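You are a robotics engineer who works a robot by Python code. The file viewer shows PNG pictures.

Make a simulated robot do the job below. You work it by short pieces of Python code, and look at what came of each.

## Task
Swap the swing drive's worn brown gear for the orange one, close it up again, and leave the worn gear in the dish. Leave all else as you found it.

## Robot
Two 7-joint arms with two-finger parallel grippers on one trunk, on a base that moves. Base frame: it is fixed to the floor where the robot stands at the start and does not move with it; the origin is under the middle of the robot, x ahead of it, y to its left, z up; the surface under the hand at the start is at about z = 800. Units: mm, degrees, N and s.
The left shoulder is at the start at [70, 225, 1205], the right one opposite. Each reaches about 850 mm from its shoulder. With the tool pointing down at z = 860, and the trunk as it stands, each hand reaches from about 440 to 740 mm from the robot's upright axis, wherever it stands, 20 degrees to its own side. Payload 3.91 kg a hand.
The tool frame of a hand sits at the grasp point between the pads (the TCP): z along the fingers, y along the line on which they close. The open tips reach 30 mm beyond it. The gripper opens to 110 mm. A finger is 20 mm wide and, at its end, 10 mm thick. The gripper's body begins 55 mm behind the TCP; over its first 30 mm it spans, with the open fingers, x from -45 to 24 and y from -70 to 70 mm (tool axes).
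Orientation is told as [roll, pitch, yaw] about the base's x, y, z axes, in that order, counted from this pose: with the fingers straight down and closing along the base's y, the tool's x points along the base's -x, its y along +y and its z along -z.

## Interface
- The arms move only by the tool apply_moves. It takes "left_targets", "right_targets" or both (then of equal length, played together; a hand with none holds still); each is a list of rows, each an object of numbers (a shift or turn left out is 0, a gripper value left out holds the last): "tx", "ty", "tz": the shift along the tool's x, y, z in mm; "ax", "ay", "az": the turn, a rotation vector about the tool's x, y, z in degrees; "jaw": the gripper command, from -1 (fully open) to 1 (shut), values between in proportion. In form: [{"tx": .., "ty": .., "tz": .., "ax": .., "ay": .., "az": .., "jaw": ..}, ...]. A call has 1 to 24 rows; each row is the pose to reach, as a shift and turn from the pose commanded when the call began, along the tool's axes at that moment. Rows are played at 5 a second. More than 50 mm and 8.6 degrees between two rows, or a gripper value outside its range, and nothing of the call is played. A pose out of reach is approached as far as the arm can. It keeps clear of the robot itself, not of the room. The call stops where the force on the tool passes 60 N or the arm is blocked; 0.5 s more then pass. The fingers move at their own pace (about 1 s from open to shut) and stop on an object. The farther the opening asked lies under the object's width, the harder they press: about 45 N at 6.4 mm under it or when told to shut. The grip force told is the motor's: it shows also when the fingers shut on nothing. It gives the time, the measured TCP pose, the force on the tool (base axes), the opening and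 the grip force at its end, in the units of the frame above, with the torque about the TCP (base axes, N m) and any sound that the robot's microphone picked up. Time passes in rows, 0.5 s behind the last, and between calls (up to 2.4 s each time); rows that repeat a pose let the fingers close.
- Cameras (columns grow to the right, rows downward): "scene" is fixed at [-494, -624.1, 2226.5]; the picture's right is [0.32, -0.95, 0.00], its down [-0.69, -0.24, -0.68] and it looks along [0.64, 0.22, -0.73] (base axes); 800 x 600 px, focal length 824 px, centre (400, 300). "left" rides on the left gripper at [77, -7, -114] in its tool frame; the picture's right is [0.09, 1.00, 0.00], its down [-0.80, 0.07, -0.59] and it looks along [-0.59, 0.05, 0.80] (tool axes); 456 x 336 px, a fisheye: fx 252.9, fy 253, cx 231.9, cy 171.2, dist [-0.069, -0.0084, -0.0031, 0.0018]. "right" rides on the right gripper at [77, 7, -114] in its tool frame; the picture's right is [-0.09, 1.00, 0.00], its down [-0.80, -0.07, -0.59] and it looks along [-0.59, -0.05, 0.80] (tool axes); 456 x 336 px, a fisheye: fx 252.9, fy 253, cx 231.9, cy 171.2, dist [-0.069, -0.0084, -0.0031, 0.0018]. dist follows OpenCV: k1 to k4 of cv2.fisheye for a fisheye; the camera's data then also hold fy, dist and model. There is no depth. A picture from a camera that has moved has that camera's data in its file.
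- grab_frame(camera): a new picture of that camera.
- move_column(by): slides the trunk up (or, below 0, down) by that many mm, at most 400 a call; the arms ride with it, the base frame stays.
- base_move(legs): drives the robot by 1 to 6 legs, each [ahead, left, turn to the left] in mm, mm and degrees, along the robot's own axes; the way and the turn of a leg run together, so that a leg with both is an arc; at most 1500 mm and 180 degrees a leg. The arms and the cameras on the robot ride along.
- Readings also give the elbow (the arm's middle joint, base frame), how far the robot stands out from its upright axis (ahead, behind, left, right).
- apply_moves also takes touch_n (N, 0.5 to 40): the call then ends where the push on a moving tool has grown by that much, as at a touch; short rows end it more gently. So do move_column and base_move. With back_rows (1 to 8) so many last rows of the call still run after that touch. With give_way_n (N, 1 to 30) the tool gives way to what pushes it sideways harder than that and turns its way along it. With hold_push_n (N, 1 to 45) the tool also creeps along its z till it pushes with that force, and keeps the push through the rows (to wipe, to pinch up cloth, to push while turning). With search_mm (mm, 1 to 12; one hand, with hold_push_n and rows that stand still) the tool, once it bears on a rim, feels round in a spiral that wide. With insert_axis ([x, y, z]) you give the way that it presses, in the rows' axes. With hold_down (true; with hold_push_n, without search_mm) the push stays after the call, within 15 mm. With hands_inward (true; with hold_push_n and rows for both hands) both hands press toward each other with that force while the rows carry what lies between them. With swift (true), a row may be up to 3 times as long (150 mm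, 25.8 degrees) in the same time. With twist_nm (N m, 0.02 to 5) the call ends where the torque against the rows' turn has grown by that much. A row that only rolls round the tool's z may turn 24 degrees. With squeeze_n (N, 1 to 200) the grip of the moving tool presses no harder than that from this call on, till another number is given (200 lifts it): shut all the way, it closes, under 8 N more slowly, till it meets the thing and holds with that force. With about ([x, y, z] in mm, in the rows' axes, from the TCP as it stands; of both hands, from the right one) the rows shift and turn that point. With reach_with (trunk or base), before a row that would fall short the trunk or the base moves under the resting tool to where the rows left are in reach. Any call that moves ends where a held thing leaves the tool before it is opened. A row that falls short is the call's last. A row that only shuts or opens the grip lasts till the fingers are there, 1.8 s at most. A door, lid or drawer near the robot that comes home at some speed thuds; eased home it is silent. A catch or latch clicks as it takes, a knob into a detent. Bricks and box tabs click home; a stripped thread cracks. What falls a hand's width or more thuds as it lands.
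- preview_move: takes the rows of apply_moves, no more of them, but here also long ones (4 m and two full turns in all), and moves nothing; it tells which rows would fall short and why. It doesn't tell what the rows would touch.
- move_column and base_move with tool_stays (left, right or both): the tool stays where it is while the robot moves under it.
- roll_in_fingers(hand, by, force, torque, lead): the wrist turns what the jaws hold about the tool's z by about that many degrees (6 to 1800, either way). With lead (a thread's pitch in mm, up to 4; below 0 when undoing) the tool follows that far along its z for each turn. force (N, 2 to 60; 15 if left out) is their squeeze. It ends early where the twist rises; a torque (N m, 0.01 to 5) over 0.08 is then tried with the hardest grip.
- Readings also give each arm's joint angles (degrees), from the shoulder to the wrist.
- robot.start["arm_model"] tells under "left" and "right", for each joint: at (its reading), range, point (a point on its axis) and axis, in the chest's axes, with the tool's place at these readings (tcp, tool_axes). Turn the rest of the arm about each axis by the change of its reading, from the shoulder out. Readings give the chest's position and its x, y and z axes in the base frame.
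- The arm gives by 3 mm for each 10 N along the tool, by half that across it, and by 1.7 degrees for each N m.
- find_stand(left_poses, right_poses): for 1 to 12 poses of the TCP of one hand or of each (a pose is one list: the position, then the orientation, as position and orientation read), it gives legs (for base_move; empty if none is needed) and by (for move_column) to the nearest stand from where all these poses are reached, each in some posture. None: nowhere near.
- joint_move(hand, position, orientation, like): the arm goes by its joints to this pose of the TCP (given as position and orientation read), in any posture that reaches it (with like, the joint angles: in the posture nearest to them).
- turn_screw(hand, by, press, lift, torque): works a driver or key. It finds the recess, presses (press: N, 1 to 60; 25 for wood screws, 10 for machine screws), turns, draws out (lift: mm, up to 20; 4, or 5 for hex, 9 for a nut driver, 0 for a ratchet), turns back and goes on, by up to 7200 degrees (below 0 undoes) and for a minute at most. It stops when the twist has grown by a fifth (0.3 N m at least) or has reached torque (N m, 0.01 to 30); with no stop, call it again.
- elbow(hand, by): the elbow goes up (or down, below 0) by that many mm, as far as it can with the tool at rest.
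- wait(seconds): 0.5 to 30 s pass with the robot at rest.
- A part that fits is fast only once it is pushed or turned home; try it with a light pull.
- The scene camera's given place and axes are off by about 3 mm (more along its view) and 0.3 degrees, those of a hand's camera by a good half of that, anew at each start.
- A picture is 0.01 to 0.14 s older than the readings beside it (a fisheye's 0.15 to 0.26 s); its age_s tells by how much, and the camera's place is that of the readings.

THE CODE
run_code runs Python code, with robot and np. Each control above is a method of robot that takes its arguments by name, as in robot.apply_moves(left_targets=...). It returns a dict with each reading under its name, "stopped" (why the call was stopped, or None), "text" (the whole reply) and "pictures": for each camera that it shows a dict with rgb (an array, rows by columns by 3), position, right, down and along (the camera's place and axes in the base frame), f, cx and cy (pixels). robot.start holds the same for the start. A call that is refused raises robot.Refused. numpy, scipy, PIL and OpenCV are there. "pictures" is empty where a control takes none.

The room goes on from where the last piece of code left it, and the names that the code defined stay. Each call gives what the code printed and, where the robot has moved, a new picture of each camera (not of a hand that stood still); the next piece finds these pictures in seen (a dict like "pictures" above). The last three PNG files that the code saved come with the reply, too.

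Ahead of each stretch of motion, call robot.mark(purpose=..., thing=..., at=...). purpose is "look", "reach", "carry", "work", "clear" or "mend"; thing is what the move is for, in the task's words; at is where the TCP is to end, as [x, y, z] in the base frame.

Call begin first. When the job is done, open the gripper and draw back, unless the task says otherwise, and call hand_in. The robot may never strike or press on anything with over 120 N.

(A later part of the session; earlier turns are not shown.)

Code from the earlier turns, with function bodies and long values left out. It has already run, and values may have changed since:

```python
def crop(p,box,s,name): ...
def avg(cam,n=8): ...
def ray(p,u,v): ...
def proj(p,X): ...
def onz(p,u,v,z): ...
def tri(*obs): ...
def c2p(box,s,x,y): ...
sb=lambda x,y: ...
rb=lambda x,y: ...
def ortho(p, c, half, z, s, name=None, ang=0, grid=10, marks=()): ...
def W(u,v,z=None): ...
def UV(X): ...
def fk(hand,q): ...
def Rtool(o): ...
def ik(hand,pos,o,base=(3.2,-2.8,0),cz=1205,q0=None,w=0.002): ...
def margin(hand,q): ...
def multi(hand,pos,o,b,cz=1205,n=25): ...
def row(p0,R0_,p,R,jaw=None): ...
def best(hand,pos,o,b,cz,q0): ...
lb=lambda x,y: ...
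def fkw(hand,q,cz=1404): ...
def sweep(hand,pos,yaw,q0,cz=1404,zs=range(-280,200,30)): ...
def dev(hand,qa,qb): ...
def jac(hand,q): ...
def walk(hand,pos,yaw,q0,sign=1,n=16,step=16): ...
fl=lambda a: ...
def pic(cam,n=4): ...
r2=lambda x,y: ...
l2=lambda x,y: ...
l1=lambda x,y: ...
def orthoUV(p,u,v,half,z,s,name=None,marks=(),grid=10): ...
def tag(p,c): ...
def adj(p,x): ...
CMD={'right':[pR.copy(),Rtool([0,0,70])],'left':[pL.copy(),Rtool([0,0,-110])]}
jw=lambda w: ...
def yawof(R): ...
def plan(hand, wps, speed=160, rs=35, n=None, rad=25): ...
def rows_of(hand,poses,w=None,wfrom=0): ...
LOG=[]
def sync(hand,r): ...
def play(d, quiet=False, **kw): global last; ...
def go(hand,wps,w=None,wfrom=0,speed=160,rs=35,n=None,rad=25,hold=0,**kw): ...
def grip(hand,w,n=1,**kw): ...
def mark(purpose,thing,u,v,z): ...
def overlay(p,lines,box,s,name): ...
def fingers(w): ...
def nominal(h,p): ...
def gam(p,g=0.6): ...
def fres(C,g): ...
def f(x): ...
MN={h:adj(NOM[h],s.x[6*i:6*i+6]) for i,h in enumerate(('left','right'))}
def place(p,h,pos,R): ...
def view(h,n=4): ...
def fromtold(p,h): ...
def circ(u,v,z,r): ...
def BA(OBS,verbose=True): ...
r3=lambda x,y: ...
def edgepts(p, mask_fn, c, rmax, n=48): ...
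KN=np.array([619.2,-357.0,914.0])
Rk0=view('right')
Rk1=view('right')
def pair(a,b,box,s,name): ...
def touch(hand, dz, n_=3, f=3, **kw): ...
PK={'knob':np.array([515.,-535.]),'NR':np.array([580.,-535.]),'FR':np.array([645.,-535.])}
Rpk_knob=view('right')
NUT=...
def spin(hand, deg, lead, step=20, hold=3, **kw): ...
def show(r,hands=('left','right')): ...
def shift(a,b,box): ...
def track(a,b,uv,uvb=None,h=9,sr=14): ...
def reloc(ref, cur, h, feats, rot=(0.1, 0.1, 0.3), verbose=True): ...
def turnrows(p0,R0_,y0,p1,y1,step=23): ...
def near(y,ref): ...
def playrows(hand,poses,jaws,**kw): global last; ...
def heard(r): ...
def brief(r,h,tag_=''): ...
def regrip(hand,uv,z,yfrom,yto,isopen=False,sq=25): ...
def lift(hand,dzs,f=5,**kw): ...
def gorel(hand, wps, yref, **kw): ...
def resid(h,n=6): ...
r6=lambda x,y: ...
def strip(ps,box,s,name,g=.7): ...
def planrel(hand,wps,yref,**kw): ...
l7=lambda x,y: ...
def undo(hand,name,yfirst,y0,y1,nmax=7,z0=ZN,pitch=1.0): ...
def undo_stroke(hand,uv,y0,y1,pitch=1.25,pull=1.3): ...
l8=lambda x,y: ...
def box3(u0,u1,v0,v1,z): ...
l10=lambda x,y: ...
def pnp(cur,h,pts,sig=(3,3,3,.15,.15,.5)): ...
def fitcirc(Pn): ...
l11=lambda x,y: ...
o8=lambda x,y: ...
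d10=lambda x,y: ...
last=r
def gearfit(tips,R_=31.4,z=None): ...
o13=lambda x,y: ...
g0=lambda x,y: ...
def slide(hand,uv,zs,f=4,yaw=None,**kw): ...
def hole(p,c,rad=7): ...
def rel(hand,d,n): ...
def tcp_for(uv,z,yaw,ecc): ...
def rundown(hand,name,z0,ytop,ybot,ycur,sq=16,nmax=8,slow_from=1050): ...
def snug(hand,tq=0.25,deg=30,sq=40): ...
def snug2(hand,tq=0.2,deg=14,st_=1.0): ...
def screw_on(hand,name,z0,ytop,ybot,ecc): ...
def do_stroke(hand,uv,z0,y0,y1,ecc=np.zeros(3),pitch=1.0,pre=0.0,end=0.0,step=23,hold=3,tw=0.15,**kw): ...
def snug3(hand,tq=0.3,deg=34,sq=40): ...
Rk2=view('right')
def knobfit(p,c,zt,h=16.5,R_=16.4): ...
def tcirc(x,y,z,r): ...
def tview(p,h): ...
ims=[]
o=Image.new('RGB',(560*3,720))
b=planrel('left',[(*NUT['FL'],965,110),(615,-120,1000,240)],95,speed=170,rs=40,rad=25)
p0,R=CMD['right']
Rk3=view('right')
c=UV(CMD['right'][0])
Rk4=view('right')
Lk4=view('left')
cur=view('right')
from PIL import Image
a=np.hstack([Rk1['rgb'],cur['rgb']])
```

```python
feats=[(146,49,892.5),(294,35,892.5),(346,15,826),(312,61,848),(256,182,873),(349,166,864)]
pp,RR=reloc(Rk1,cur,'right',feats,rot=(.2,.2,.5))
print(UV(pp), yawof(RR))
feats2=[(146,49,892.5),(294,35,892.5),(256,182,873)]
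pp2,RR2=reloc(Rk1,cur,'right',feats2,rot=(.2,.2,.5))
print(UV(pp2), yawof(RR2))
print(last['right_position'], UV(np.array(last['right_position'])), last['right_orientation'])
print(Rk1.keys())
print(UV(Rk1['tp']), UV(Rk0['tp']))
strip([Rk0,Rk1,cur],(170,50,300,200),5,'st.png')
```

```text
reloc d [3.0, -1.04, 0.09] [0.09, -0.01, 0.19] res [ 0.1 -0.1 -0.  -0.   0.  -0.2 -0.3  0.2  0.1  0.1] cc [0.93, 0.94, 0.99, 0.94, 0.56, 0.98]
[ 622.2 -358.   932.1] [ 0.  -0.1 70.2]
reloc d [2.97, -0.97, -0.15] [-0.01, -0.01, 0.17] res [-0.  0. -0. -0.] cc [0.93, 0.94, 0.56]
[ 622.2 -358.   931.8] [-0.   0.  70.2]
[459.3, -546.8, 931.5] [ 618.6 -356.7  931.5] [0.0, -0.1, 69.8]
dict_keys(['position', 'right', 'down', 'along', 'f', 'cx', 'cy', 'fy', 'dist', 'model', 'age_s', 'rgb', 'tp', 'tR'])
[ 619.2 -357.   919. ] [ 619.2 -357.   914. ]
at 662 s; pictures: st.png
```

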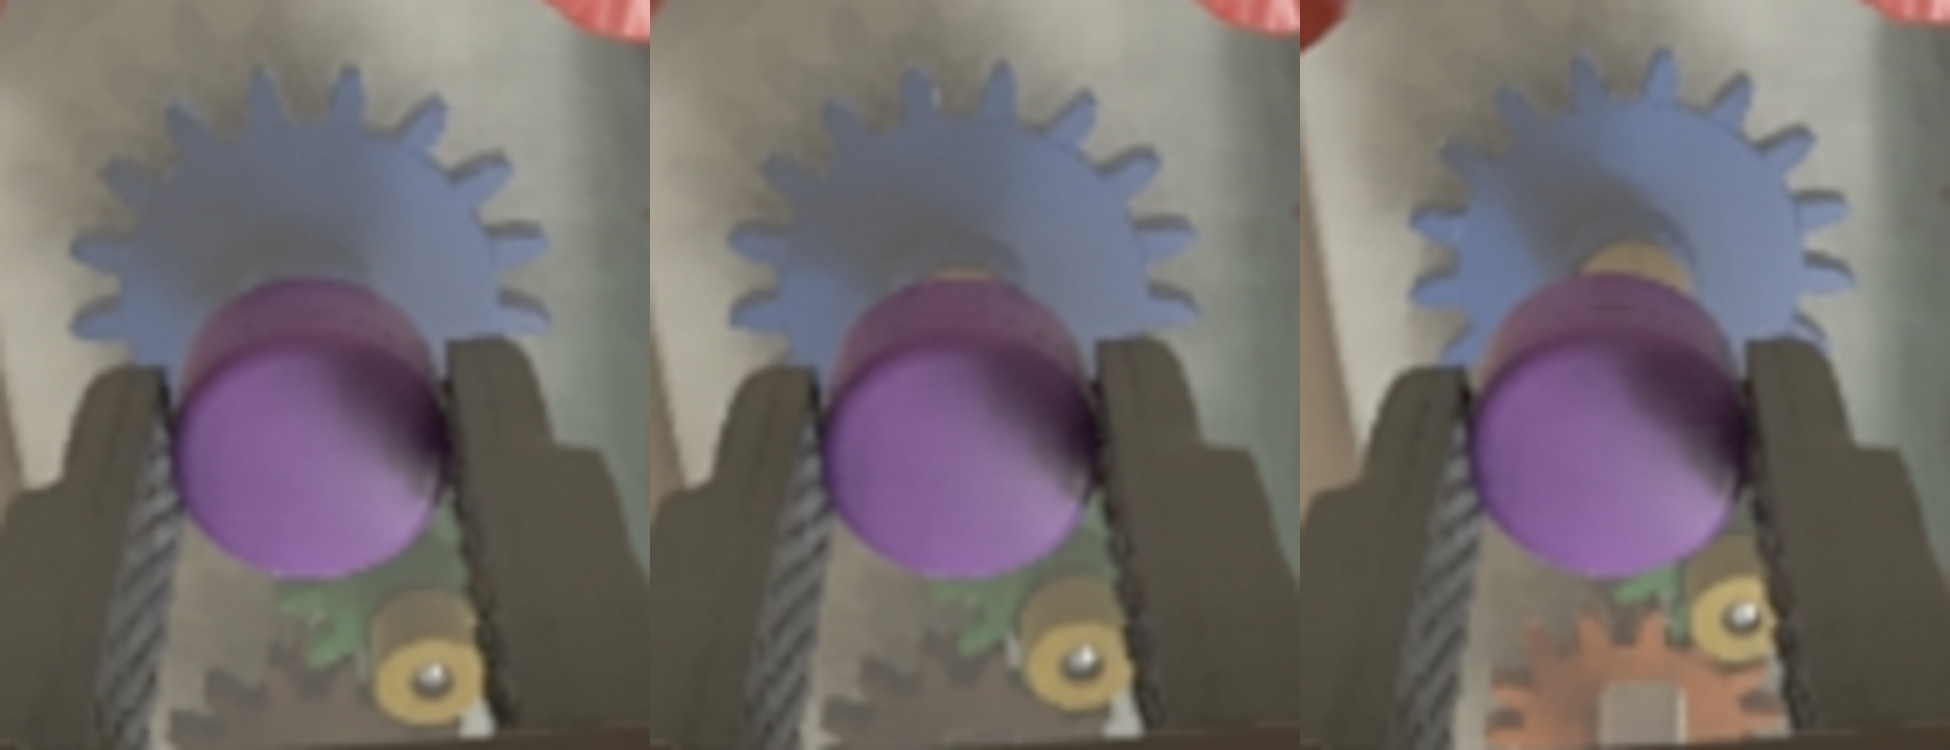

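```python
CMD['right']=[pp,CMD['right'][1]]
mark('carry','purple knob',619,-357,914)
R=CMD['right'][1]
ps=[(W(620.8,-357.5,930.5),R),(W(619.5,-357.1,928.3),R),(W(619.0,-356.9,926),R),(W(619.0,-356.9,925),R)]
r=play({'right':(ps,None,0)},touch_n=4)
cur=view('right')
pp,RR=reloc(Rk1,cur,'right',feats,rot=(.2,.2,.5)); print(UV(pp),yawof(RR))
strip([Rk0,Rk1,cur],(170,50,300,200),5,'st.png')
```

```text
t 663.8 stopped: None
  right uv [ 615.5 -357.3  924.1] o [0.0, -0.2, 69.8] F [1.0, 0.3, -0.6] mean None M [0.01, -0.02, 0.03] w 32.6 g 44.2 q [61.5, 23.1, -86.5, 66.3, -71.2, -20.4, 38.8]
   cmd [ 619.  -356.9  925. ] [ 0.  0. 70.]
    ["right joints allow a turn about the tool's z of: [300.0, -240.0]"]
reloc d [-0.34, 1.01, -0.66] [0.16, 0.01, 0.16] res [ 0.1 -0.  -0.1 -0.1 -0.  -0.1  0.1  0.4 -0.   0.1  0.  -0.1] cc [0.95, 0.98, 1.0, 0.93, 0.88, 0.99]
[ 618.7 -355.9  924.3] [ 0.1 -0.1 70.2]
at 664 s; pictures: scene, right, st.png
```

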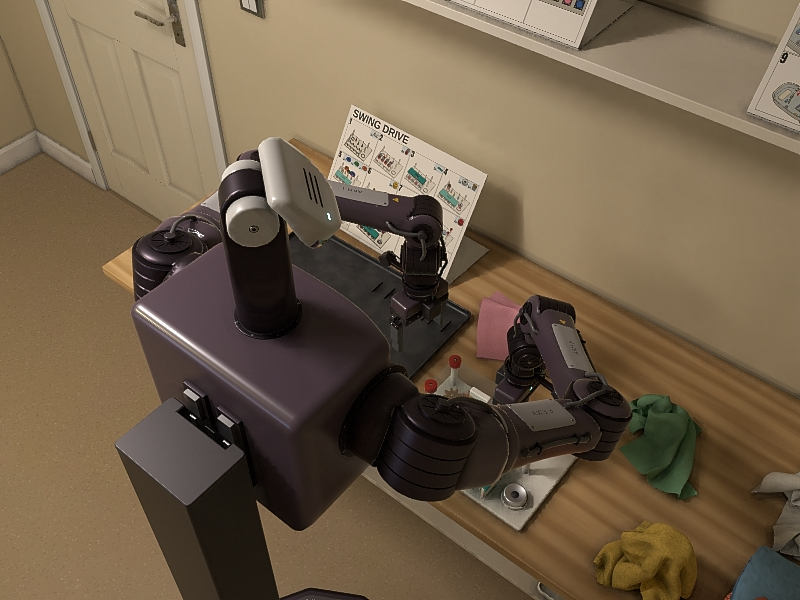

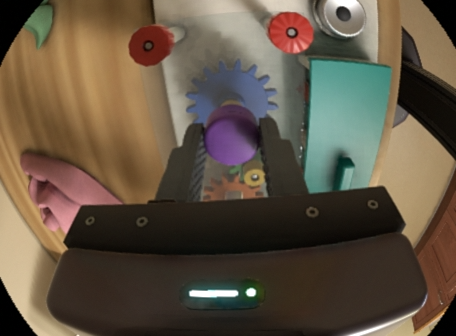

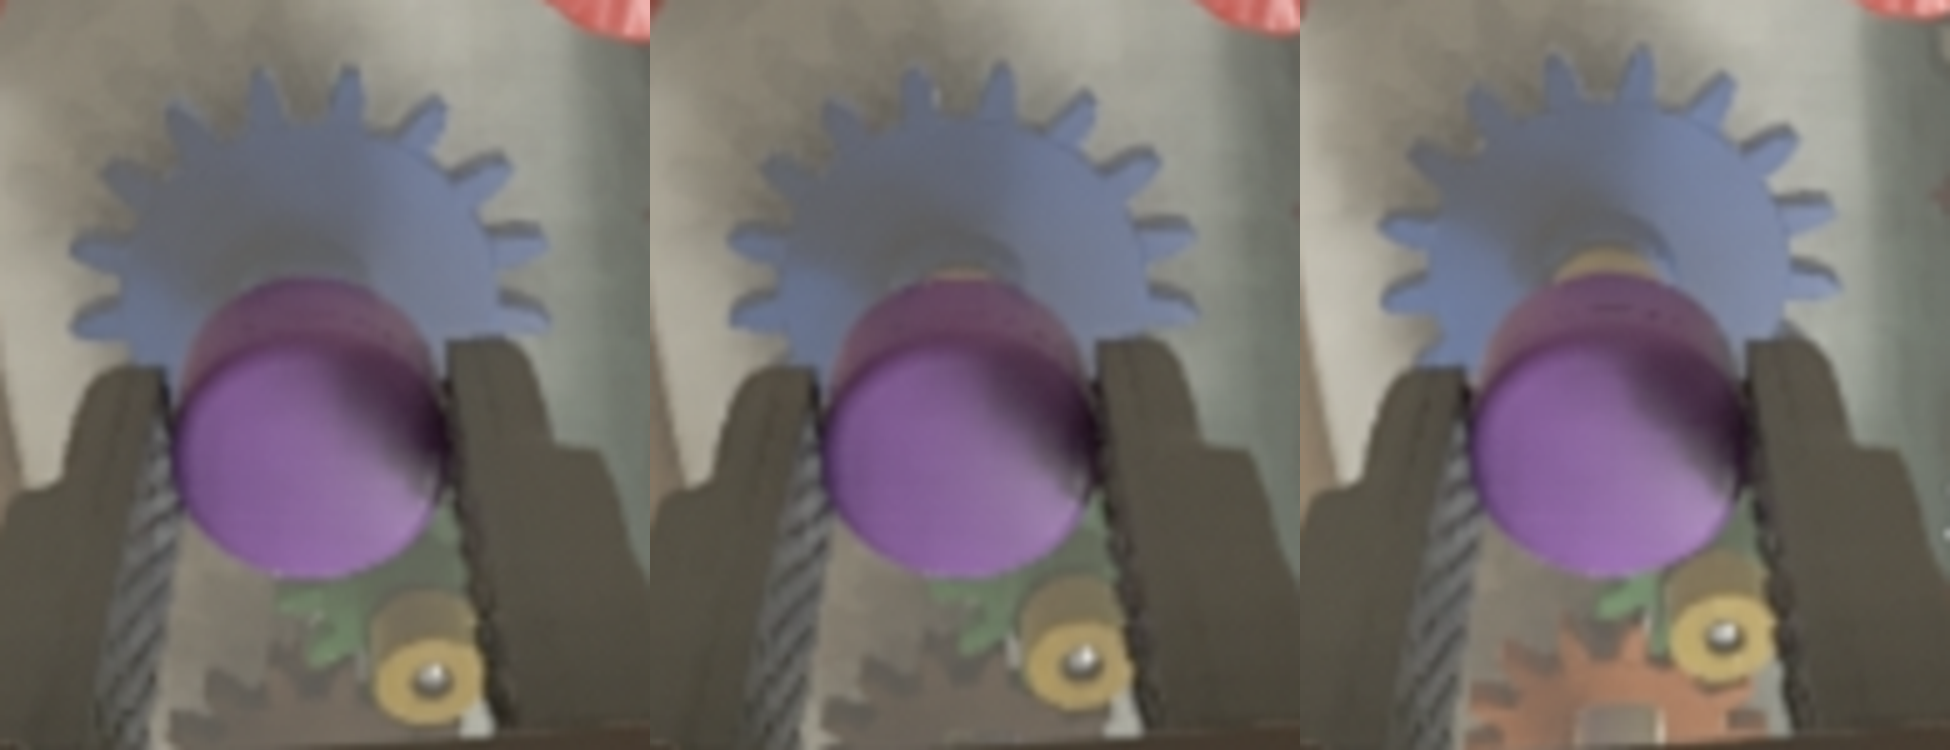

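```python
CMD['right']=[W(618.8,-356.2,925),CMD['right'][1]]
r=slide('right',(618.9,-356.8),[924,923,922,921,920,919,918,917,916,915,915],f=5)
cur=view('right')
pp,RR=reloc(Rk1,cur,'right',feats,rot=(.2,.2,.5)); print(UV(pp),yawof(RR))
strip([Rk0,Rk1,cur],(170,50,300,200),5,'st.png')
```

```text
t 665.0 stopped: stopped in row 4 (right hand): the force on the tool changed by as much as was asked; the commanded pose now lies on the row's line, as far along as the tool got
  right uv [ 615.9 -357.2  923.8] o [0.0, -0.2, 69.8] F [1.4, 1.7, -0.5] mean None M [0.05, -0.04, 0.0] w 32.6 g 44.9 q [61.5, 23.1, -86.4, 66.3, -71.1, -20.3, 38.7]
   cmd [ 615.9 -357.2  923.8] [ 0.  -0.2 69.8]
    ["right joints allow a turn about the tool's z of: [300.0, -240.0]", "stopped in row 4 (right hand): the force on the tool changed by as much as was asked; the commanded pose now lies on the row's line, as far along as the tool got"]
reloc d [0.21, 0.14, 0.54] [0.28, -0.03, 0.17] res [ 0.1 -0.  -0.1 -0.1 -0.  -0.1 -0.1  0.3 -0.   0.1  0.1  0. ] cc [0.95, 0.98, 1.0, 0.95, 0.9, 0.99]
[ 619.1 -356.7  924.3] [ 0.1 -0.3 70.2]
at 665 s; pictures: scene, st.png
```

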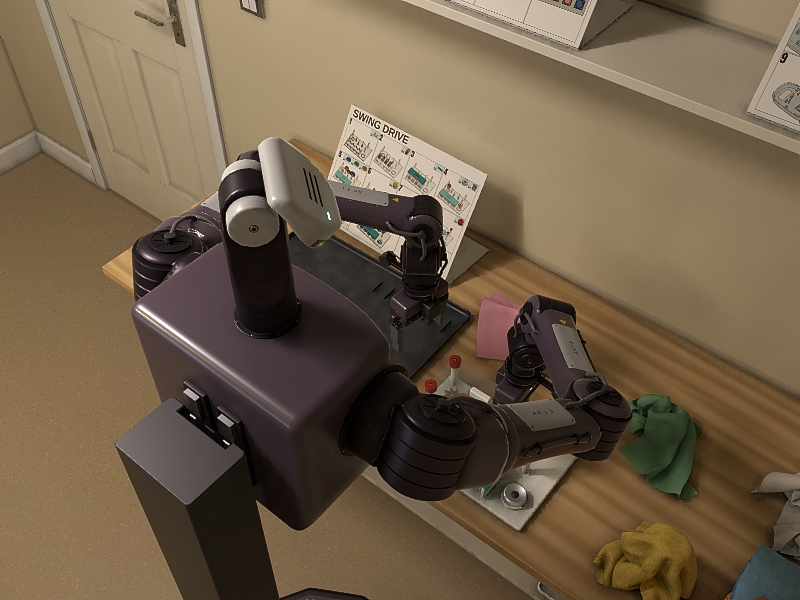

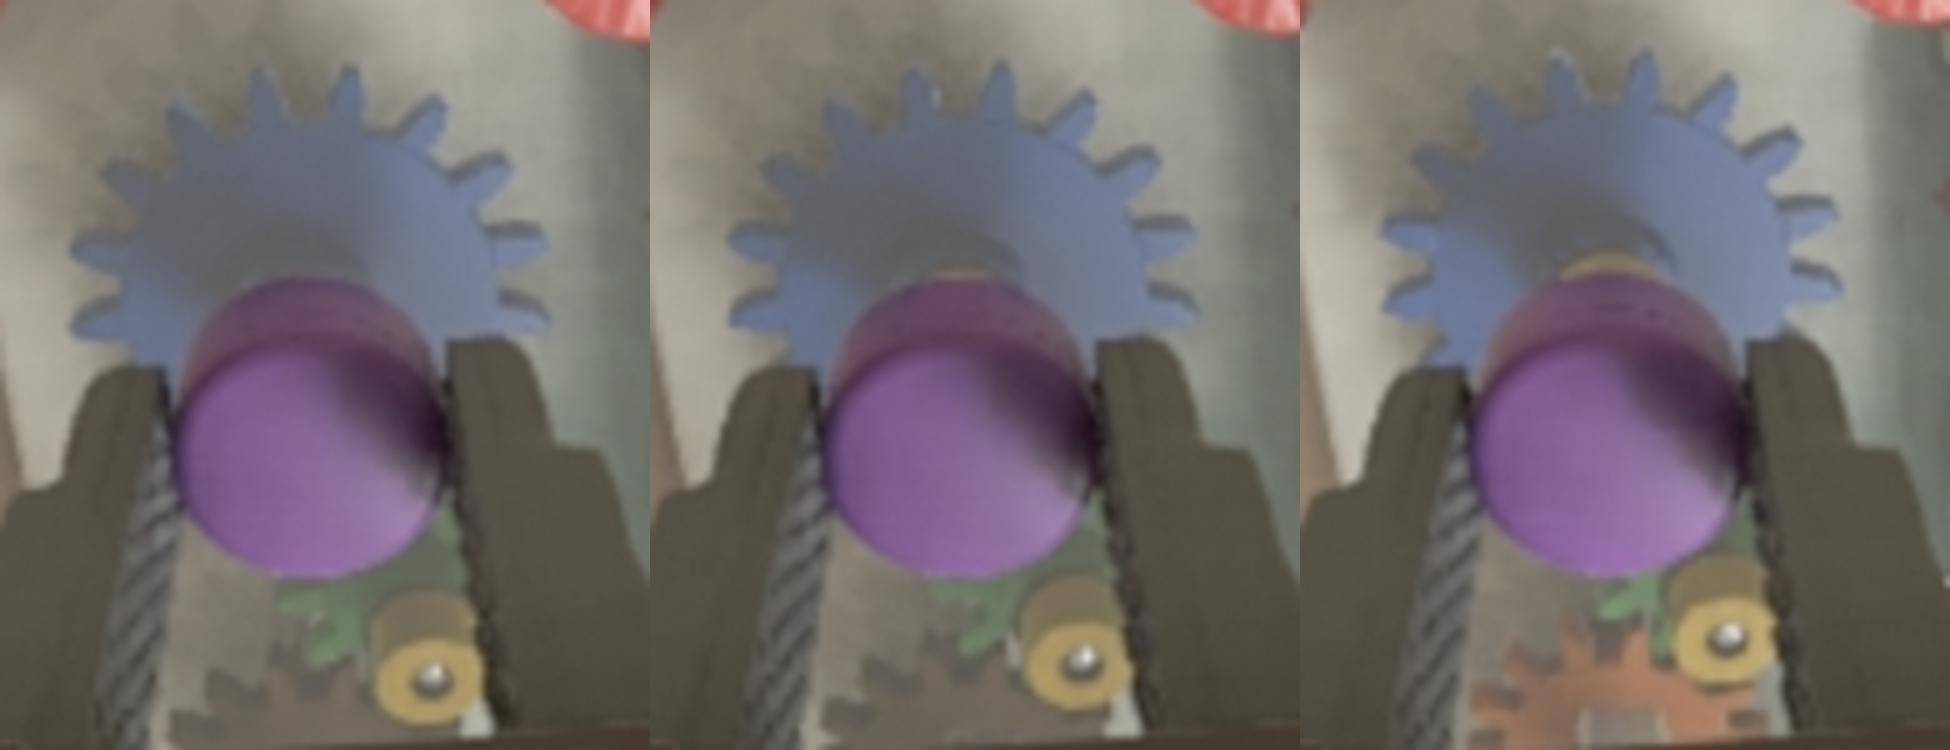

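```python
names=[k for k,v in globals().items() if isinstance(v,dict) and 'rgb' in v and 'tp' in v]
for k in names:
    v=globals()[k]; print(k,UV(v['tp']).round(1),yawof(v['tR']).round(1), end=' | ')
print()
for l in LOG:
    if l[1]=='right' and abs(l[2][0]-619)<6 and abs(l[2][1]+357)<5: print(l)
```

```text
p [ 515. -535.  860.] [ 0.  0. 70.] | cur [ 618.9 -356.8  923.8] [ 0.  0. 70.] | R2c [ 600. -385. 1020.] [ 0.  0. 70.] | L2c [ 605. -140. 1020.] [   0.    0. -110.] | R3 [ 619.5 -357.5  950. ] [ 0.  0. 70.] | Rk0 [ 619.2 -357.   914. ] [ 0.  0. 70.] | Lk0 [ 605. -140. 1020.] [   0.    0. -110.] | Rk1 [ 619.2 -357.   919. ] [ 0.  0. 70.] | Lk1 [ 605. -140. 1020.] [   0.    0. -110.] | Rpk_knob [ 515. -535.  833.] [ 0.  0. 70.] | R4 [ 579.4 -419.3  935. ] [ 0.  0. 70.] | Rn0 [ 579.4 -419.6  912.5] [ 0.  0. 70.] | Ln0 [ 605. -140. 1020.] [   0.    0. -110.] | Rn1 [ 579.4 -419.6  913.2] [   0.    0. -120.] | Ln1 [ 605. -140. 1020.] [   0.    0. -110.] | Rn2 [ 579.4 -419.6  917.2] [   0.    0. -120.] | Ln2 [ 605. -140. 1020.] [   0.    0. -110.] | Rn3 [ 577.7 -421.6  917. ] [   0.4    0.1 -119.7] | Ln3 [ 605. -140. 1020.] [   0.    0. -110.] | ref [645.  -35.  834.4] [   0.    0. -110.] | Rn4 [ 579.4 -419.6  917. ] [  0.   0. -95.] | Rn5 [ 579.4 -419.6  933. ] [  0.   0. -95.] | R6 [ 662.  -419.6  932. ] [  0.   0. -20.] | L6 [ 605. -140. 1020.] [   0.    0. -110.] | L7 [ 580.3 -182.2  932. ] [ 0.  0. 95.] | R7 [ 620. -450.  985.] [ 0.  0. 70.] | L8 [ 662.4 -182.2  932. ] [ 0.  0. 50.] | R9 [ 620.3 -274.5  942. ] [ 0.  0. 70.] | L9 [615. -95. 975.] [   0.    0. -110.] | Rc_pre [ 621.1 -283.   913. ] [ 0.   0.  69.8] | Rc0 [ 621.1 -283.   913. ] [ 0.   0.  69.8] | Lc0 [615. -95. 975.] [   0.    0. -110.] | Rc1 [ 621.1 -283.   934. ] [ 0.   0.  69.8] | Lc1 [615. -95. 975.]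 [   0.    0. -110.] | L10 [ 623.5 -258.   925. ] [   0.    0. -110.] | q10 [ 624.6 -258.   927.8] [  -0.     0.1 -109.9] | Lq0 [ 625.2 -256.9  889.7] [   0.    0. -110.] | Lq1 [ 625.2 -256.9  889.7] [   0.    0. -110.] | Lq2 [ 625.2 -256.9  894.7] [   0.    0. -110.] | Lq3 [ 625.2 -256.9  907.7] [   0.    0. -110.] | L11 [ 625.2 -256.9  908. ] [   0.    0. -110.] | q11 [ 626.9 -258.1  909.8] [  -0.    -0.  -109.8] | qo_ [645.  -35.  834.4] [   0.    0. -110.] | Lg0 [ 626.3 -256.9  881.7] [   0.    0. -110.] | Lg1 [ 626.3 -256.9  887.7] [   0.    0. -110.] | Lg2 [ 626.3 -256.9  917.7] [   0.    0. -110.] | Lmid [555. 295. 920.] [  0.   0. -90.] | Rmid [ 620. -505.  985.] [ 0.   0.  69.8] | L12 [555.9 582.8 918.6] [ -0.1  -0.2 -90.2] | R12 [ 618.5 -219.5  985.9] [-0.2 -0.1 69.5] | Ld [551.  585.  841.5] [  0.   0. -90.] | Ldish [551. 585. 915.] [  0.   0. -90.] | L13 [630.3  42.  868. ] [   0.    0. -122.] | R13 [ 617.1 -505.6  987.8] [-0.4  0.2 69.8] | Lo0 [630.4  45.  844. ] [   0.    0. -122.] | Lo1 [ 626.3 -256.9  920. ] [   0.    0. -110.] | Lo2 [ 626.3 -256.9  915. ] [   0.    0. -110.] | Lo3 [ 626.3 -256.9  883.6] [   0.    0. -110.] | Lo4 [ 626.3 -256.9  878.4] [   0.     0.2 -109.7] | L14 [ 626.9 -258.   910. ] [   0.     0.  -109.8] | q11r [ 626.9 -258.1  909.8] [  -0.    -0.  -109.8] | L15 [645. -35. 858.] [   0.    0. -110.] | Lq4 [645.  -35.  836.4] [   0.    0. -110.] | Lq5 [ 626.3 -256.9  912. ] [   0.    0. -110.] | Lq6 [ 625.9 -257.1  907. ] [   0.    0. -110.] | Lq7 [ 625.9 -257.1  891.9] [   0.    0. -110.] | Lq8 [ 625.9 -257.1  888.3] [   0.    0. -110.] | Lq9 [ 625.9 -257.1  894.8] [   0.    0. -110.] | Lq10 [ 625.9 -257.1  894.8] [   0.    0. -110.] | Lq11 [ 625.9 -257.1  886. ] [   0.    0. -110.] | Lq12 [ 625.9 -257.1  897. ] [   0.    0. -110.] |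 Rc2 [ 621.1 -283.   940. ] [ 0.   0.  69.8] | Lc2 [ 621. -120.  975.] [   0.    0. -110.] | Rc3 [ 620.6 -283.   931.5] [ 0.   0.  69.8] | Lc3 [ 621. -120.  975.] [   0.    0. -110.] | Rc4 [ 620.6 -283.6  913.5] [ 0.   0.  69.8] | Lc4 [ 621. -120.  975.] [   0.    0. -110.] | Rc5 [ 620.7 -283.8  913.3] [ 0.   0.  69.8] | Rp1 [ 580. -535.  856.] [  0.   0. 120.] | Lp1 [515. -35. 858.] [   0.    0. -160.] | Rp2 [ 580.3 -536.3  834. ] [  0.   0. 120.] | Lp2 [517.1 -35.  837.3] [   0.    0. -160.] | Rp3 [ 579.4 -419.6  933. ] [  0.   0. -95.] | Rp4 [ 579.  -418.2  928. ] [  0.   0. -95.] | Rp5 [ 579.  -418.2  916.6] [  0.   0. -95.] | Rp6 [ 578.5 -419.5  917.2] [  0.   0. -25.] | Rs [ 579.1 -420.1  912.8] [  0.   0. -33.] | Rt_NR [ 579.1 -420.1  912.8] [  0.    0.  -35.6] | Rp7 [ 645. -535.  854.] [  0.   0. 120.] | Lp7 [ 580.7 -181.4  932. ] [  0.   0. -15.] | refNL [ 580.7 -181.4  918.9] [  0.   0. -15.] | Lp8 [ 580.1 -181.5  927.5] [  0.   0. -15.] | Lp9 [ 580.2 -182.   916.2] [  0.   0. -15.] | Rp8 [ 647.3 -536.6  831.7] [  0.   0. 120.] | Lp10 [580. -35. 858.] [   0.    0. -155.] | Rp9 [ 660.7 -421.4  933. ] [  0.   0. -95.] | Lp11 [584.3 -38.  836.7] [   0.    0. -155.] | refFR [ 660.7 -421.4  917.8] [  0.   0. -95.] | Rp10 [ 660.8 -421.8  928. ] [  0.   0. -95.] | Rp11 [ 660.9 -421.9  916.8] [  0.   0. -95.] | Rk2 [ 515. -535.  860.] [ 0.  0. 70.] | Lp12 [ 662.6 -181.2  933. ] [  0.   0. -20.] | refFL [ 662.6 -181.2  919.1] [  0.   0. -20.] | Lp13 [ 662.5 -181.2  929. ] [  0.   0. -20.] | Lp14 [ 662.4 -181.3  915.6] [  0.   0. -20.] | Rk3 [ 515.6 -533.   834. ] [ 0.  0. 70.] | Rk4 [ 619.2 -357.   932. ] [ 0.  0. 70.] | Lk4 [ 615. -120. 1000.] [   0.    0. -120.] | 
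(17.4, 'right', array([ 619.5, -357.5,  950. ]), array([ 620.4, -357.2,  949.5]), [-0.1, 0.2, 70.1], [-0.3, -0.7, 0.0])
(18.8, 'right', array([ 619.2, -357. ,  914. ]), array([ 620.4, -357.3,  914.5]), [0.3, 0.1, 70.1], [0.3, 0.0, 0.1])
(19.9, 'right', array([ 619.2, -357. ,  914. ]), array([ 619.2, -356.1,  914.5]), [0.3, 0.0, 70.1], [-0.7, -0.5, -0.7])
(21.3, 'right', array([ 619.2, -357. ,  919. ]), array([ 619.9, -356.4,  918. ]), [0.0, 0.2, 70.1], [0.1, 0.5, -0.3])
(662.0, 'right', array([ 619.2, -357. ,  932. ]), array([ 618.6, -356.7,  931.5]), [0.0, -0.1, 69.8], [0.1, 0.4, 0.1])
(663.8, 'right', array([ 619. , -356.9,  925. ]), array([ 615.5, -357.3,  924.1]), [0.0, -0.2, 69.8], [1.0, 0.3, -0.6])
(665.0, 'right', array([ 615.9, -357.2,  923.8]), array([ 615.9, -357.2,  923.8]), [0.0, -0.2, 69.8], [1.4, 1.7, -0.5])
at 665 s; pictures: none, as the robot has not moved
```

```python
P=W(619.2,-357,889)
ims=[]
for nm in ['R4','Rn0','R6','R7','R9','Rc2','Rp3','Rp9','Rp11','Rp6','Rs','Rt_NR']:
    q=globals()[nm]; x,y=proj(q,P); print(nm,round(x),round(y))
    if 25<x<430 and 25<y<310:
        x=int(x);y=int(y)
        ims.append(Image.fromarray(np.clip(q['rgb'][y-25:y+25,x-25:x+25],0,255).astype(np.uint8)).resize((400,400),Image.BICUBIC))
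o=Image.new('RGB',(400*4,400*((len(ims)+3)//4)))
for k,i in enumerate(ims): o.paste(i,(400*(k%4),400*(k//4)))
o.save('sh.png')
strip([Rk1,Rpk_knob,Rk2,Rk3,cur],(195,85,270,175),5,'st.png')
print(last['text'])
```

```text
R4 191 194
Rn0 188 213
R6 323 61
R7 241 181
R9 222 4
Rc2 224 16
Rp3 311 50
Rp9 183 23
Rp11 177 23
Rp6 326 172
Rs 336 163
Rt_NR 338 159
time_s: 665.0
left_position: [536.2, -323.8, 999.7]
left_orientation: [-0.2, 0.2, -120.1]
left_ft_force: [-0.4, -0.2, 0.5]
left_moment: [-0.01, 0.01, -0.01]
left_width: 99.4
left_grasp_force: 0.1
left_joint angles: [77.0, 25.1, -98.5, 78.8, -74.2, -9.1, 43.6]
left_elbow: [460.1, -58.1, 1347.2]
right_position: [456.6, -546.3, 923.8]
right_orientation: [0.0, -0.2, 69.8]
right_ft_force: [1.4, 1.7, -0.5]
right_moment: [0.05, -0.04, 0.0]
right_width: 32.6
right_grasp_force: 44.9
right_joint angles: [61.5, 23.1, -86.4, 66.3, -71.1, -20.3, 38.7]
right_elbow: [206.3, -669.7, 1277.6]
right joints allow a turn about the tool's z of: [300.0, -240.0]
trunk travel left (down, up): [-909.0, 31.0]
robot x, y, heading: [17.0, -252.9, -20.3]
stands out: [587.0, 265.0, 407.0, 394.0]
chest position: [27.4, -255.0, 1414.2]
chest axes: [[0.9374, -0.3481, -0.005], [0.3481, 0.9375, -0.0003], [0.0048, -0.0014, 1.0]]
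stopped in row 4 (right hand): the force on the tool changed by as much as was asked; the commanded pose now lies on the row's line, as far along as the tool got
at 665 s; pictures: sh.png, st.png
```

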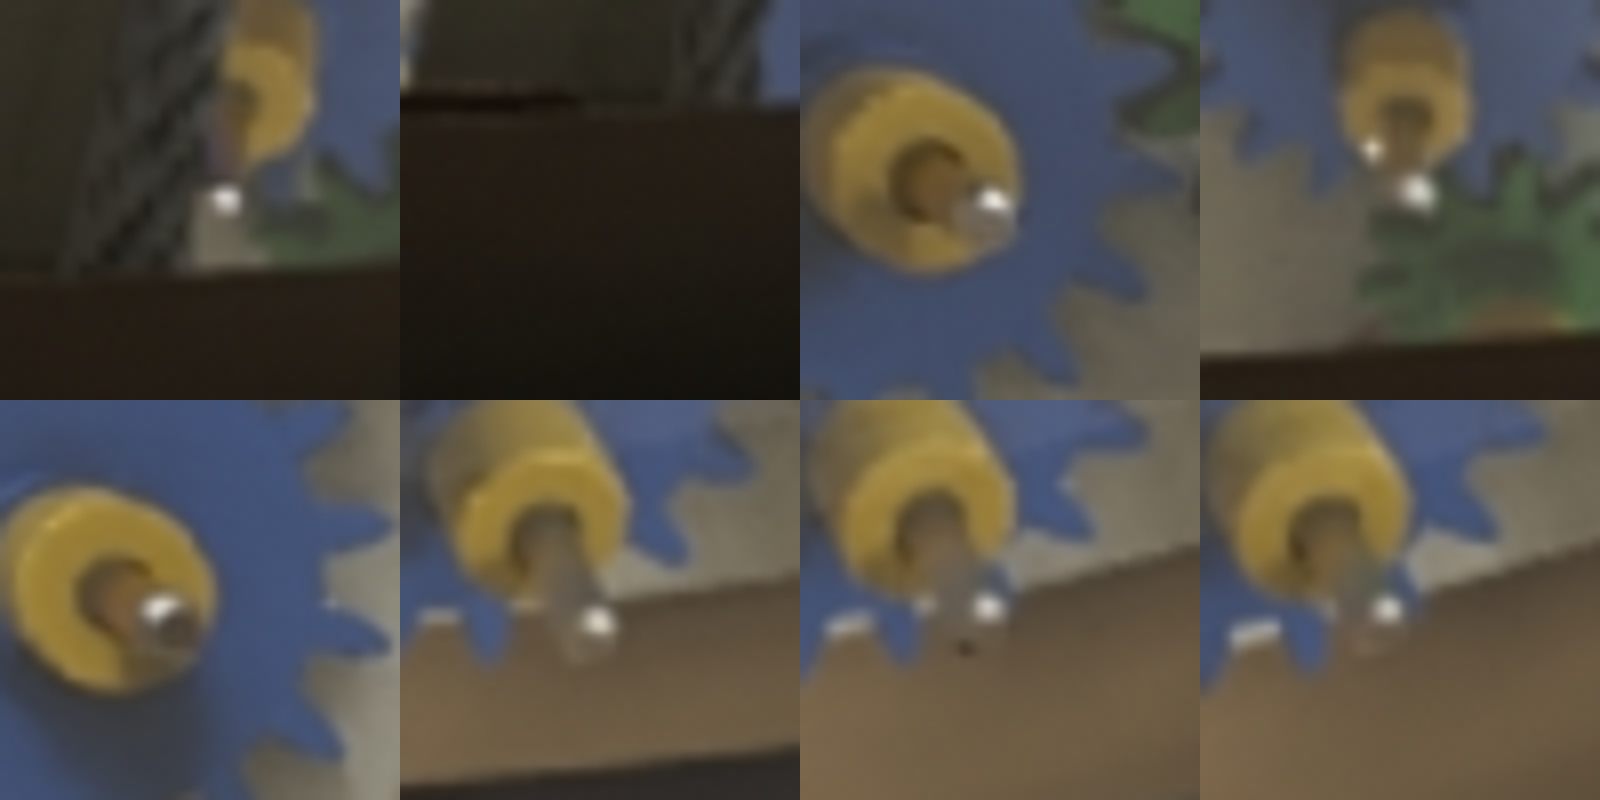

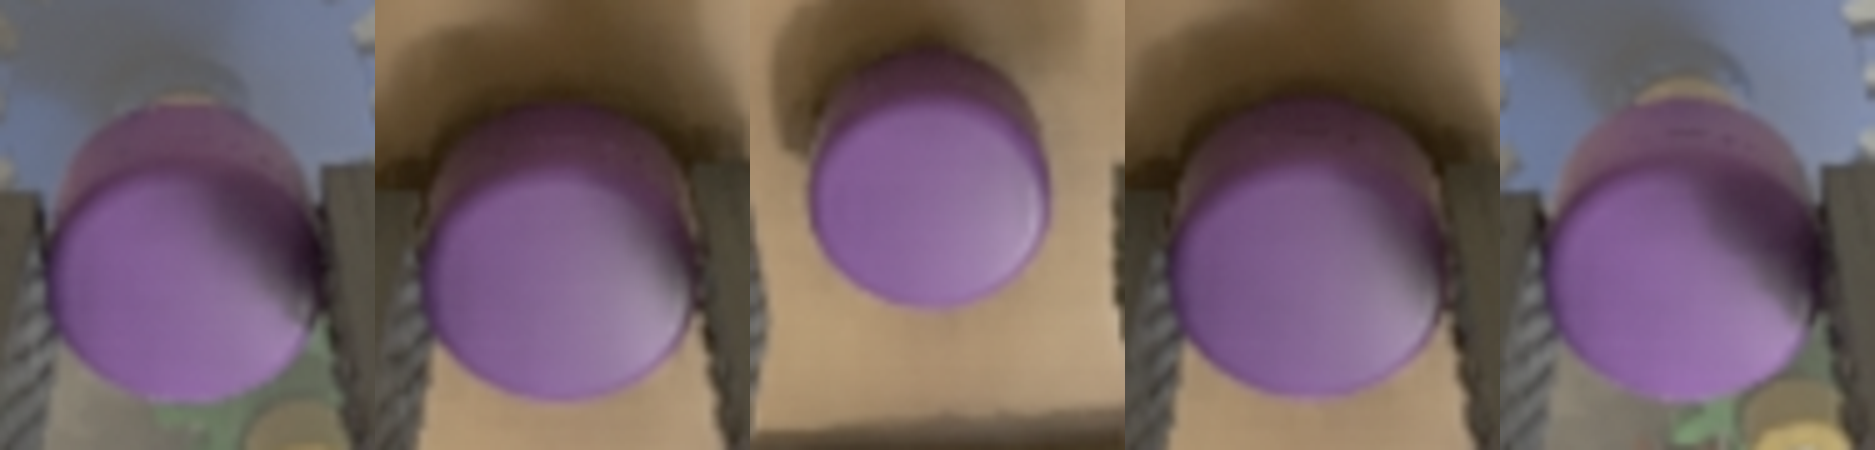

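```python
from scipy.ndimage import map_coordinates
def purp(q):
    a=q['rgb'].astype(float); return (a[...,0]+a[...,2])/2/(a[...,1]+5)
def sil(q,c=(232,138)):
    m=purp(q); out=[]
    for ang in np.radians(np.arange(0,360,6)):
        rr=np.arange(15,42,.1); xs=c[0]+rr*np.cos(ang); ys=c[1]+rr*np.sin(ang)
        v=map_coordinates(m,[ys,xs],order=3); g=np.gradient(v); k=np.argmin(g); out.append((np.degrees(ang),rr[k],g[k]))
    return np.array(out)
cur=view('right',8)
s0=sil(Rk0);s1=sil(Rk1);s2=sil(cur);s3=sil(Rk4); s4=sil(Rk3); s5=sil(Rpk_knob)
np.set_printoptions(linewidth=200,precision=2,suppress=True)
print(np.c_[s1[:,0],s0[:,1],s1[:,1],s5[:,1],s4[:,1],s3[:,1],s2[:,1],s2[:,1]-s1[:,1]])
# shaft tip
for nm in ['R6','Rp3','Rp6','Rs','Rt_NR','R7','Rp9','Rp11']:
    pass
```

```text
[[  0.   26.5  26.6  27.1  26.9  26.5  26.5  -0.1]
 [  6.   27.6  26.8  27.7  27.1  26.6  26.6  -0.2]
 [ 12.   27.6  28.2  29.   28.8  27.2  27.3  -0.9]
 [ 18.   28.   27.8  28.2  27.5  27.2  27.1  -0.7]
 [ 24.   27.7  27.1  31.1  27.7  27.7  27.   -0.1]
 [ 30.   28.   27.9  28.   27.5  28.   27.9   0. ]
 [ 36.   28.2  28.2  28.   27.4  28.2  27.9  -0.3]
 [ 42.   28.5  28.5  27.6  27.2  28.   27.9  -0.6]
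 [ 48.   28.3  28.3  27.5  26.9  27.8  28.   -0.3]
 [ 54.   28.2  28.   27.4  26.8  27.6  27.8  -0.2]
 [ 60.   27.8  27.7  27.1  26.5  27.3  27.5  -0.2]
 [ 66.   27.6  27.4  27.1  26.2  26.3  26.8  -0.6]
 [ 72.   27.6  27.3  26.8  26.4  26.1  26.2  -1.1]
 [ 78.   27.6  27.1  26.9  26.2  26.4  26.2  -0.9]
 [ 84.   27.5  27.3  26.8  25.8  27.3  26.   -1.3]
 [ 90.   27.4  27.2  26.7  25.8  27.3  27.   -0.2]
 [ 96.   27.5  27.3  26.7  25.8  27.3  27.1  -0.2]
 [102.   26.6  26.5  26.6  26.1  26.5  26.3  -0.2]
 [108.   26.8  27.   26.8  26.2  26.7  26.7  -0.3]
 [114.   27.1  27.   27.   26.3  26.6  26.7  -0.3]
 [120.   27.1  27.1  27.1  26.4  26.6  26.8  -0.3]
 [126.   27.5  27.2  27.3  26.8  27.   26.9  -0.3]
 [132.   27.4  27.5  27.5  27.   27.2  27.2  -0.3]
 [138.   27.7  27.8  27.7  27.4  27.5  27.7  -0.1]
 [144.   27.9  27.8  27.8  27.6  27.7  27.8   0. ]
 [150.   28.1  28.1  28.2  28.1  28.2  28.2   0.1]
 [156.   28.9  28.9  28.8  28.7  28.8  28.7  -0.2]
 [162.   28.2  28.5  28.4  28.4  28.4  28.6   0.1]
 [168.   28.2  28.2  28.2  28.4  28.4  28.5   0.3]
 [174.   27.9  27.9  27.9  28.4  28.5  28.5   0.6]
 [180.   27.7  27.9  27.8  28.4  28.4  28.5   0.6]
 [186.   28.   27.9  27.6  28.6  28.6  28.6   0.7]
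 [192.   27.1  27.2  27.   28.1  28.3  28.4   1.2]
 [198.   26.7  26.8  26.9  27.7  27.7  27.5   0.7]
 [204.   26.2  26.   26.1  27.1  27.   27.    1. ]
 [210.   25.4  25.3  25.6  26.6  26.4  26.5   1.2]
 [216.   24.9  24.8  25.6  25.8  25.9  26.1   1.3]
 [222.   24.4  24.9  25.   33.2  25.4  25.6   0.7]
 [228.   24.1  23.8  32.8  33.8  24.5  24.8   1. ]
 [234.   32.1  31.9  32.6  33.2  24.   24.1  -7.8]
 [240.   32.   32.   32.9  33.9  33.3  33.4   1.4]
 [246.   32.3  32.   32.7  33.9  33.7  33.8   1.8]
 [252.   32.8  32.5  33.2  34.   33.8  34.    1.5]
 [258.   32.9  32.3  33.3  34.3  34.2  33.2   0.9]
 [264.   32.7  32.5  32.9  34.4  33.7  33.6   1.1]
 [270.   32.6  32.3  32.9  33.9  33.5  33.5   1.2]
 [276.   32.7  32.5  32.7  34.   33.3  33.4   0.9]
 [282.   32.4  32.5  33.1  34.   33.1  33.1   0.6]
 [288.   32.3  32.3  32.7  33.5  32.9  32.9   0.6]
 [294.   31.6  31.6  32.7  33.5  32.4  24.4  -7.2]
 [300.   31.7  31.8  32.   33.6  32.3  24.1  -7.7]
 [306.   23.3  23.4  32.   33.   24.4  24.2   0.8]
 [312.   23.9  23.9  31.8  32.6  24.7  24.8   0.9]
 [318.   24.8  24.9  31.3  25.6  25.1  24.7  -0.2]
 [324.   24.8  24.6  24.7  31.2  25.4  25.5   0.9]
 [330.   25.5  25.4  25.5  26.1  25.9  25.9   0.5]
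 [336.   25.7  25.6  25.6  26.1  26.   25.9   0.3]
 [342.   25.6  25.7  25.6  26.   26.1  25.9   0.2]
 [348.   25.7  25.9  25.5  26.2  25.8  26.5   0.6]
 [354.   26.5  25.8  26.7  26.4  26.6  26.6   0.8]]
at 665 s; pictures: none, as the robot has not moved
```

```python
mark('work','purple knob',619,-356.5,914)
z0=last['right_position'][2]
r=robot.apply_moves(right_targets=[{'tx':0}]*6,hold_push_n=18,search_mm=2.5); last=r
print(r['text'])
CMD['right']=[W(618.9,-356.6,r['right_position'][2]),CMD['right'][1]]
cur=view('right')
pp,RR=reloc(Rk1,cur,'right',feats,rot=(.2,.2,.5)); print(UV(pp),yawof(RR))
strip([Rk0,Rk1,cur],(170,50,300,200),5,'st.png')
```

```text
time_s: 667.8
left_position: [535.8, -324.0, 999.9]
left_orientation: [-0.2, 0.2, -120.1]
left_ft_force: [0.1, 0.6, 0.3]
left_mean force: [0.03, -0.05, -0.05]
left_moment: [-0.01, -0.01, -0.01]
left_width: 99.4
left_grasp_force: 0.1
left_joint angles: [77.0, 25.0, -98.5, 78.6, -74.2, -9.0, 43.5]
left_elbow: [460.1, -58.1, 1347.2]
right_position: [456.9, -544.6, 913.2]
right_orientation: [0.2, 0.4, 69.9]
right_ft_force: [-1.9, 3.1, 2.7]
right_mean force: [0.98, 0.66, 7.13]
right_moment: [0.06, 0.03, 0.0]
right_width: 32.6
right_grasp_force: 45.1
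right_joint angles: [60.8, 21.5, -87.0, 63.6, -70.1, -20.6, 37.6]
right_elbow: [211.4, -662.1, 1274.7]
right joints allow a turn about the tool's z of: [290.0, -240.0]
the right tool went since the first touch: [0.5, 1.0, -10.7]
trunk travel left (down, up): [-909.0, 31.0]
robot x, y, heading: [16.9, -252.9, -20.3]
stands out: [587.0, 265.0, 407.0, 386.0]
chest position: [25.4, -254.5, 1412.5]
chest axes: [[0.9374, -0.3481, -0.0042], [0.3481, 0.9374, -0.0001], [0.0039, -0.0014, 1.0]]
heard: snap
stopped in row 6 (right hand): it sank and bears again, or is held from two sides; the commanded pose is now the measured one
reloc d [0.25, 0.97, 0.11] [-0.07, 0.36, 0.15] res [-0.   0.1 -0.1 -0.   0.1  0.1  0.1 -0.  -0.1 -0.   0.  -0.1] cc [0.96, 0.97, 1.0, 0.95, 0.9, 0.99]
[ 619.15 -355.63  913.31] [ 0.31  0.19 70.15]
at 668 s; pictures: scene, right, st.png
```

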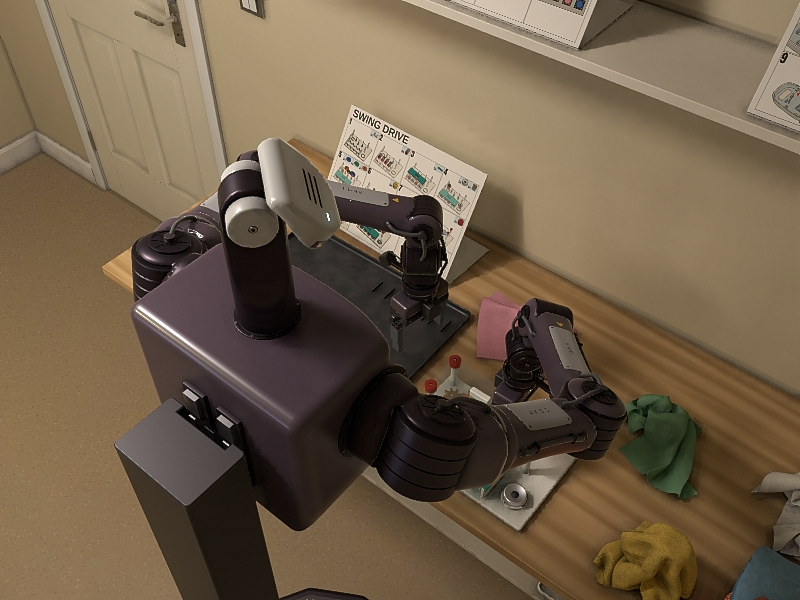

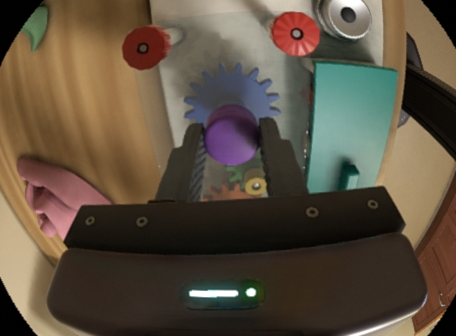

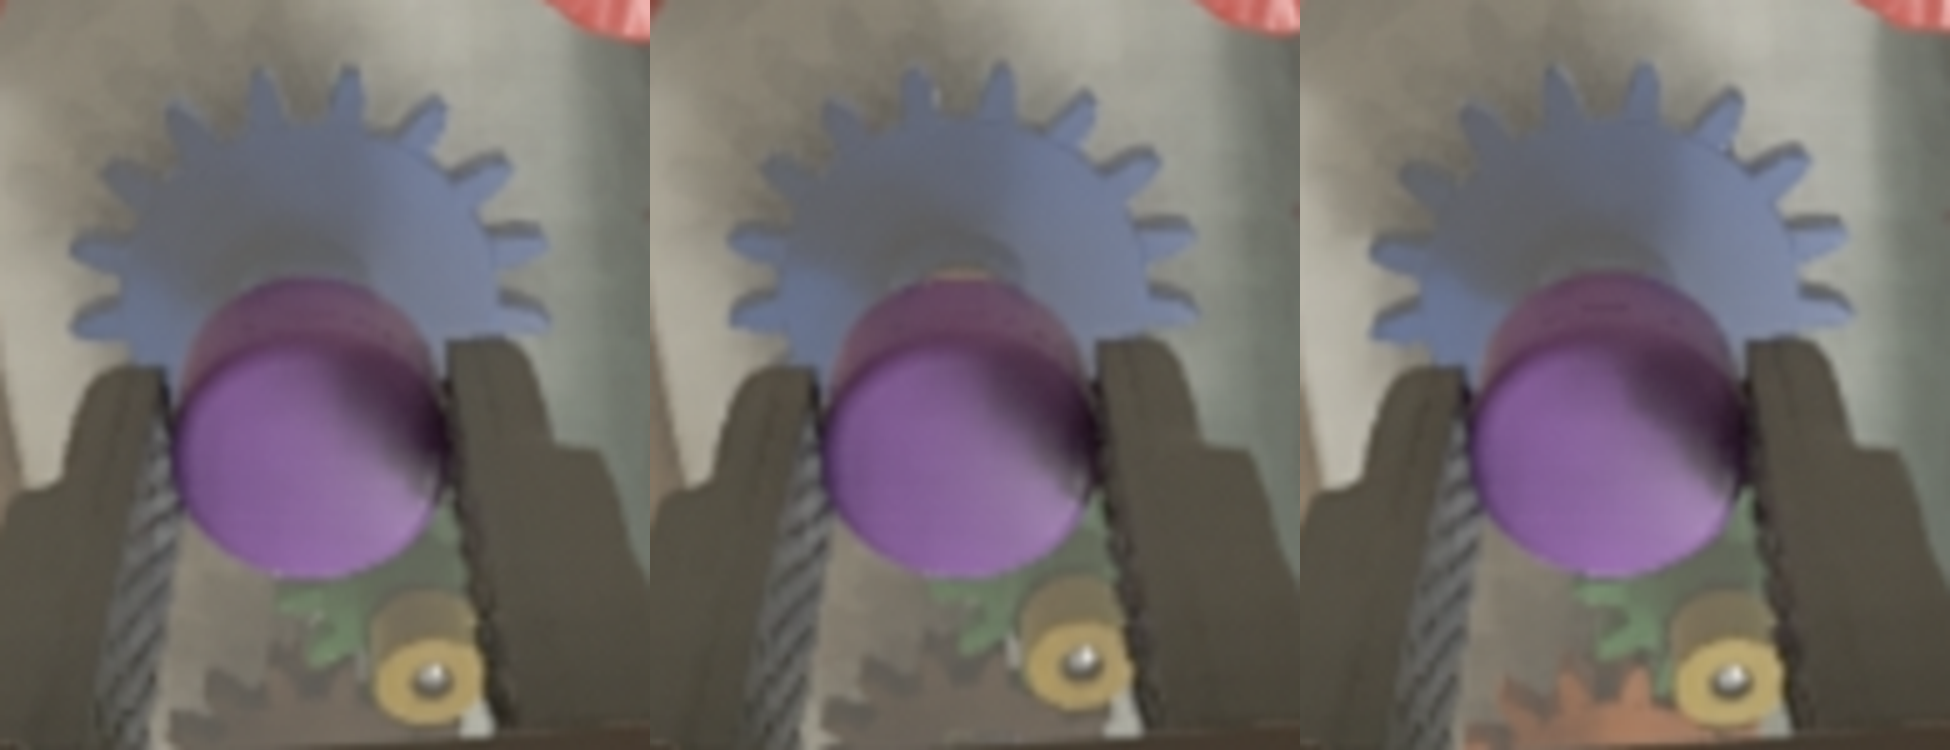

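```python
mark('work','purple knob',619,-356,915)
Rk5=cur
r=lift('right',[0.7,1.4,2.0,2.0,2.0,2.0],f=8)
print(r['text'])
Rk6=view('right')
pp,RR=reloc(Rk1,Rk6,'right',feats,rot=(.2,.2,.5)); print(UV(pp),yawof(RR))
strip([Rk0,Rk5,Rk6],(170,50,300,200),5,'st.png')
```

```text
t 669.1 stopped: None
  right uv [ 615.61 -355.49  913.2 ] o [0.2, 0.3, 69.7] F [-0.6, 2.3, -3.2] mean [-0.63, 2.31, -3.23] M [0.03, 0.0, 0.05] w 32.6 g 45.7 q [60.8, 21.8, -87.0, 63.9, -70.1, -20.7, 37.7]
   cmd [ 618.9 -356.6  915.2] [ 0.  0. 70.]
    ["right joints allow a turn about the tool's z of: [290.0, -240.0]"]
time_s: 669.1
left_position: [536.3, -323.8, 1000.0]
left_orientation: [-0.3, 0.3, -120.1]
left_ft_force: [0.2, 0.3, 0.2]
left_mean force: [-0.02, 0.42, -0.15]
left_moment: [0.04, 0.0, -0.02]
left_width: 99.4
left_grasp_force: 0.1
left_joint angles: [77.1, 25.2, -98.4, 78.9, -74.2, -9.1, 43.6]
left_elbow: [460.1, -58.1, 1347.2]
right_position: [456.9, -544.6, 913.2]
right_orientation: [0.2, 0.3, 69.7]
right_ft_force: [-0.6, 2.3, -3.2]
right_mean force: [-0.63, 2.31, -3.23]
right_moment: [0.03, 0.0, 0.05]
right_width: 32.6
right_grasp_force: 45.7
right_joint angles: [60.8, 21.8, -87.0, 63.9, -70.1, -20.7, 37.7]
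right_elbow: [210.0, -662.9, 1275.3]
right joints allow a turn about the tool's z of: [290.0, -240.0]
trunk travel left (down, up): [-909.0, 31.0]
robot x, y, heading: [17.0, -252.9, -20.3]
stands out: [587.0, 265.0, 408.0, 387.0]
chest position: [27.2, -255.1, 1413.6]
chest axes: [[0.9374, -0.3481, -0.005], [0.3481, 0.9374, -0.0003], [0.0048, -0.0015, 1.0]]
reloc d [0.18, 0.93, -1.83] [-0.05, 0.24, 0.15] res [-0.   0.  -0.1  0.   0.1  0.   0.1  0.  -0.  -0.   0.  -0.1] cc [0.95, 0.98, 1.0, 0.96, 0.88, 0.99]
[ 619.08 -355.67  913.37] [ 0.21  0.13 70.15]
at 669 s; pictures: scene, st.png
```

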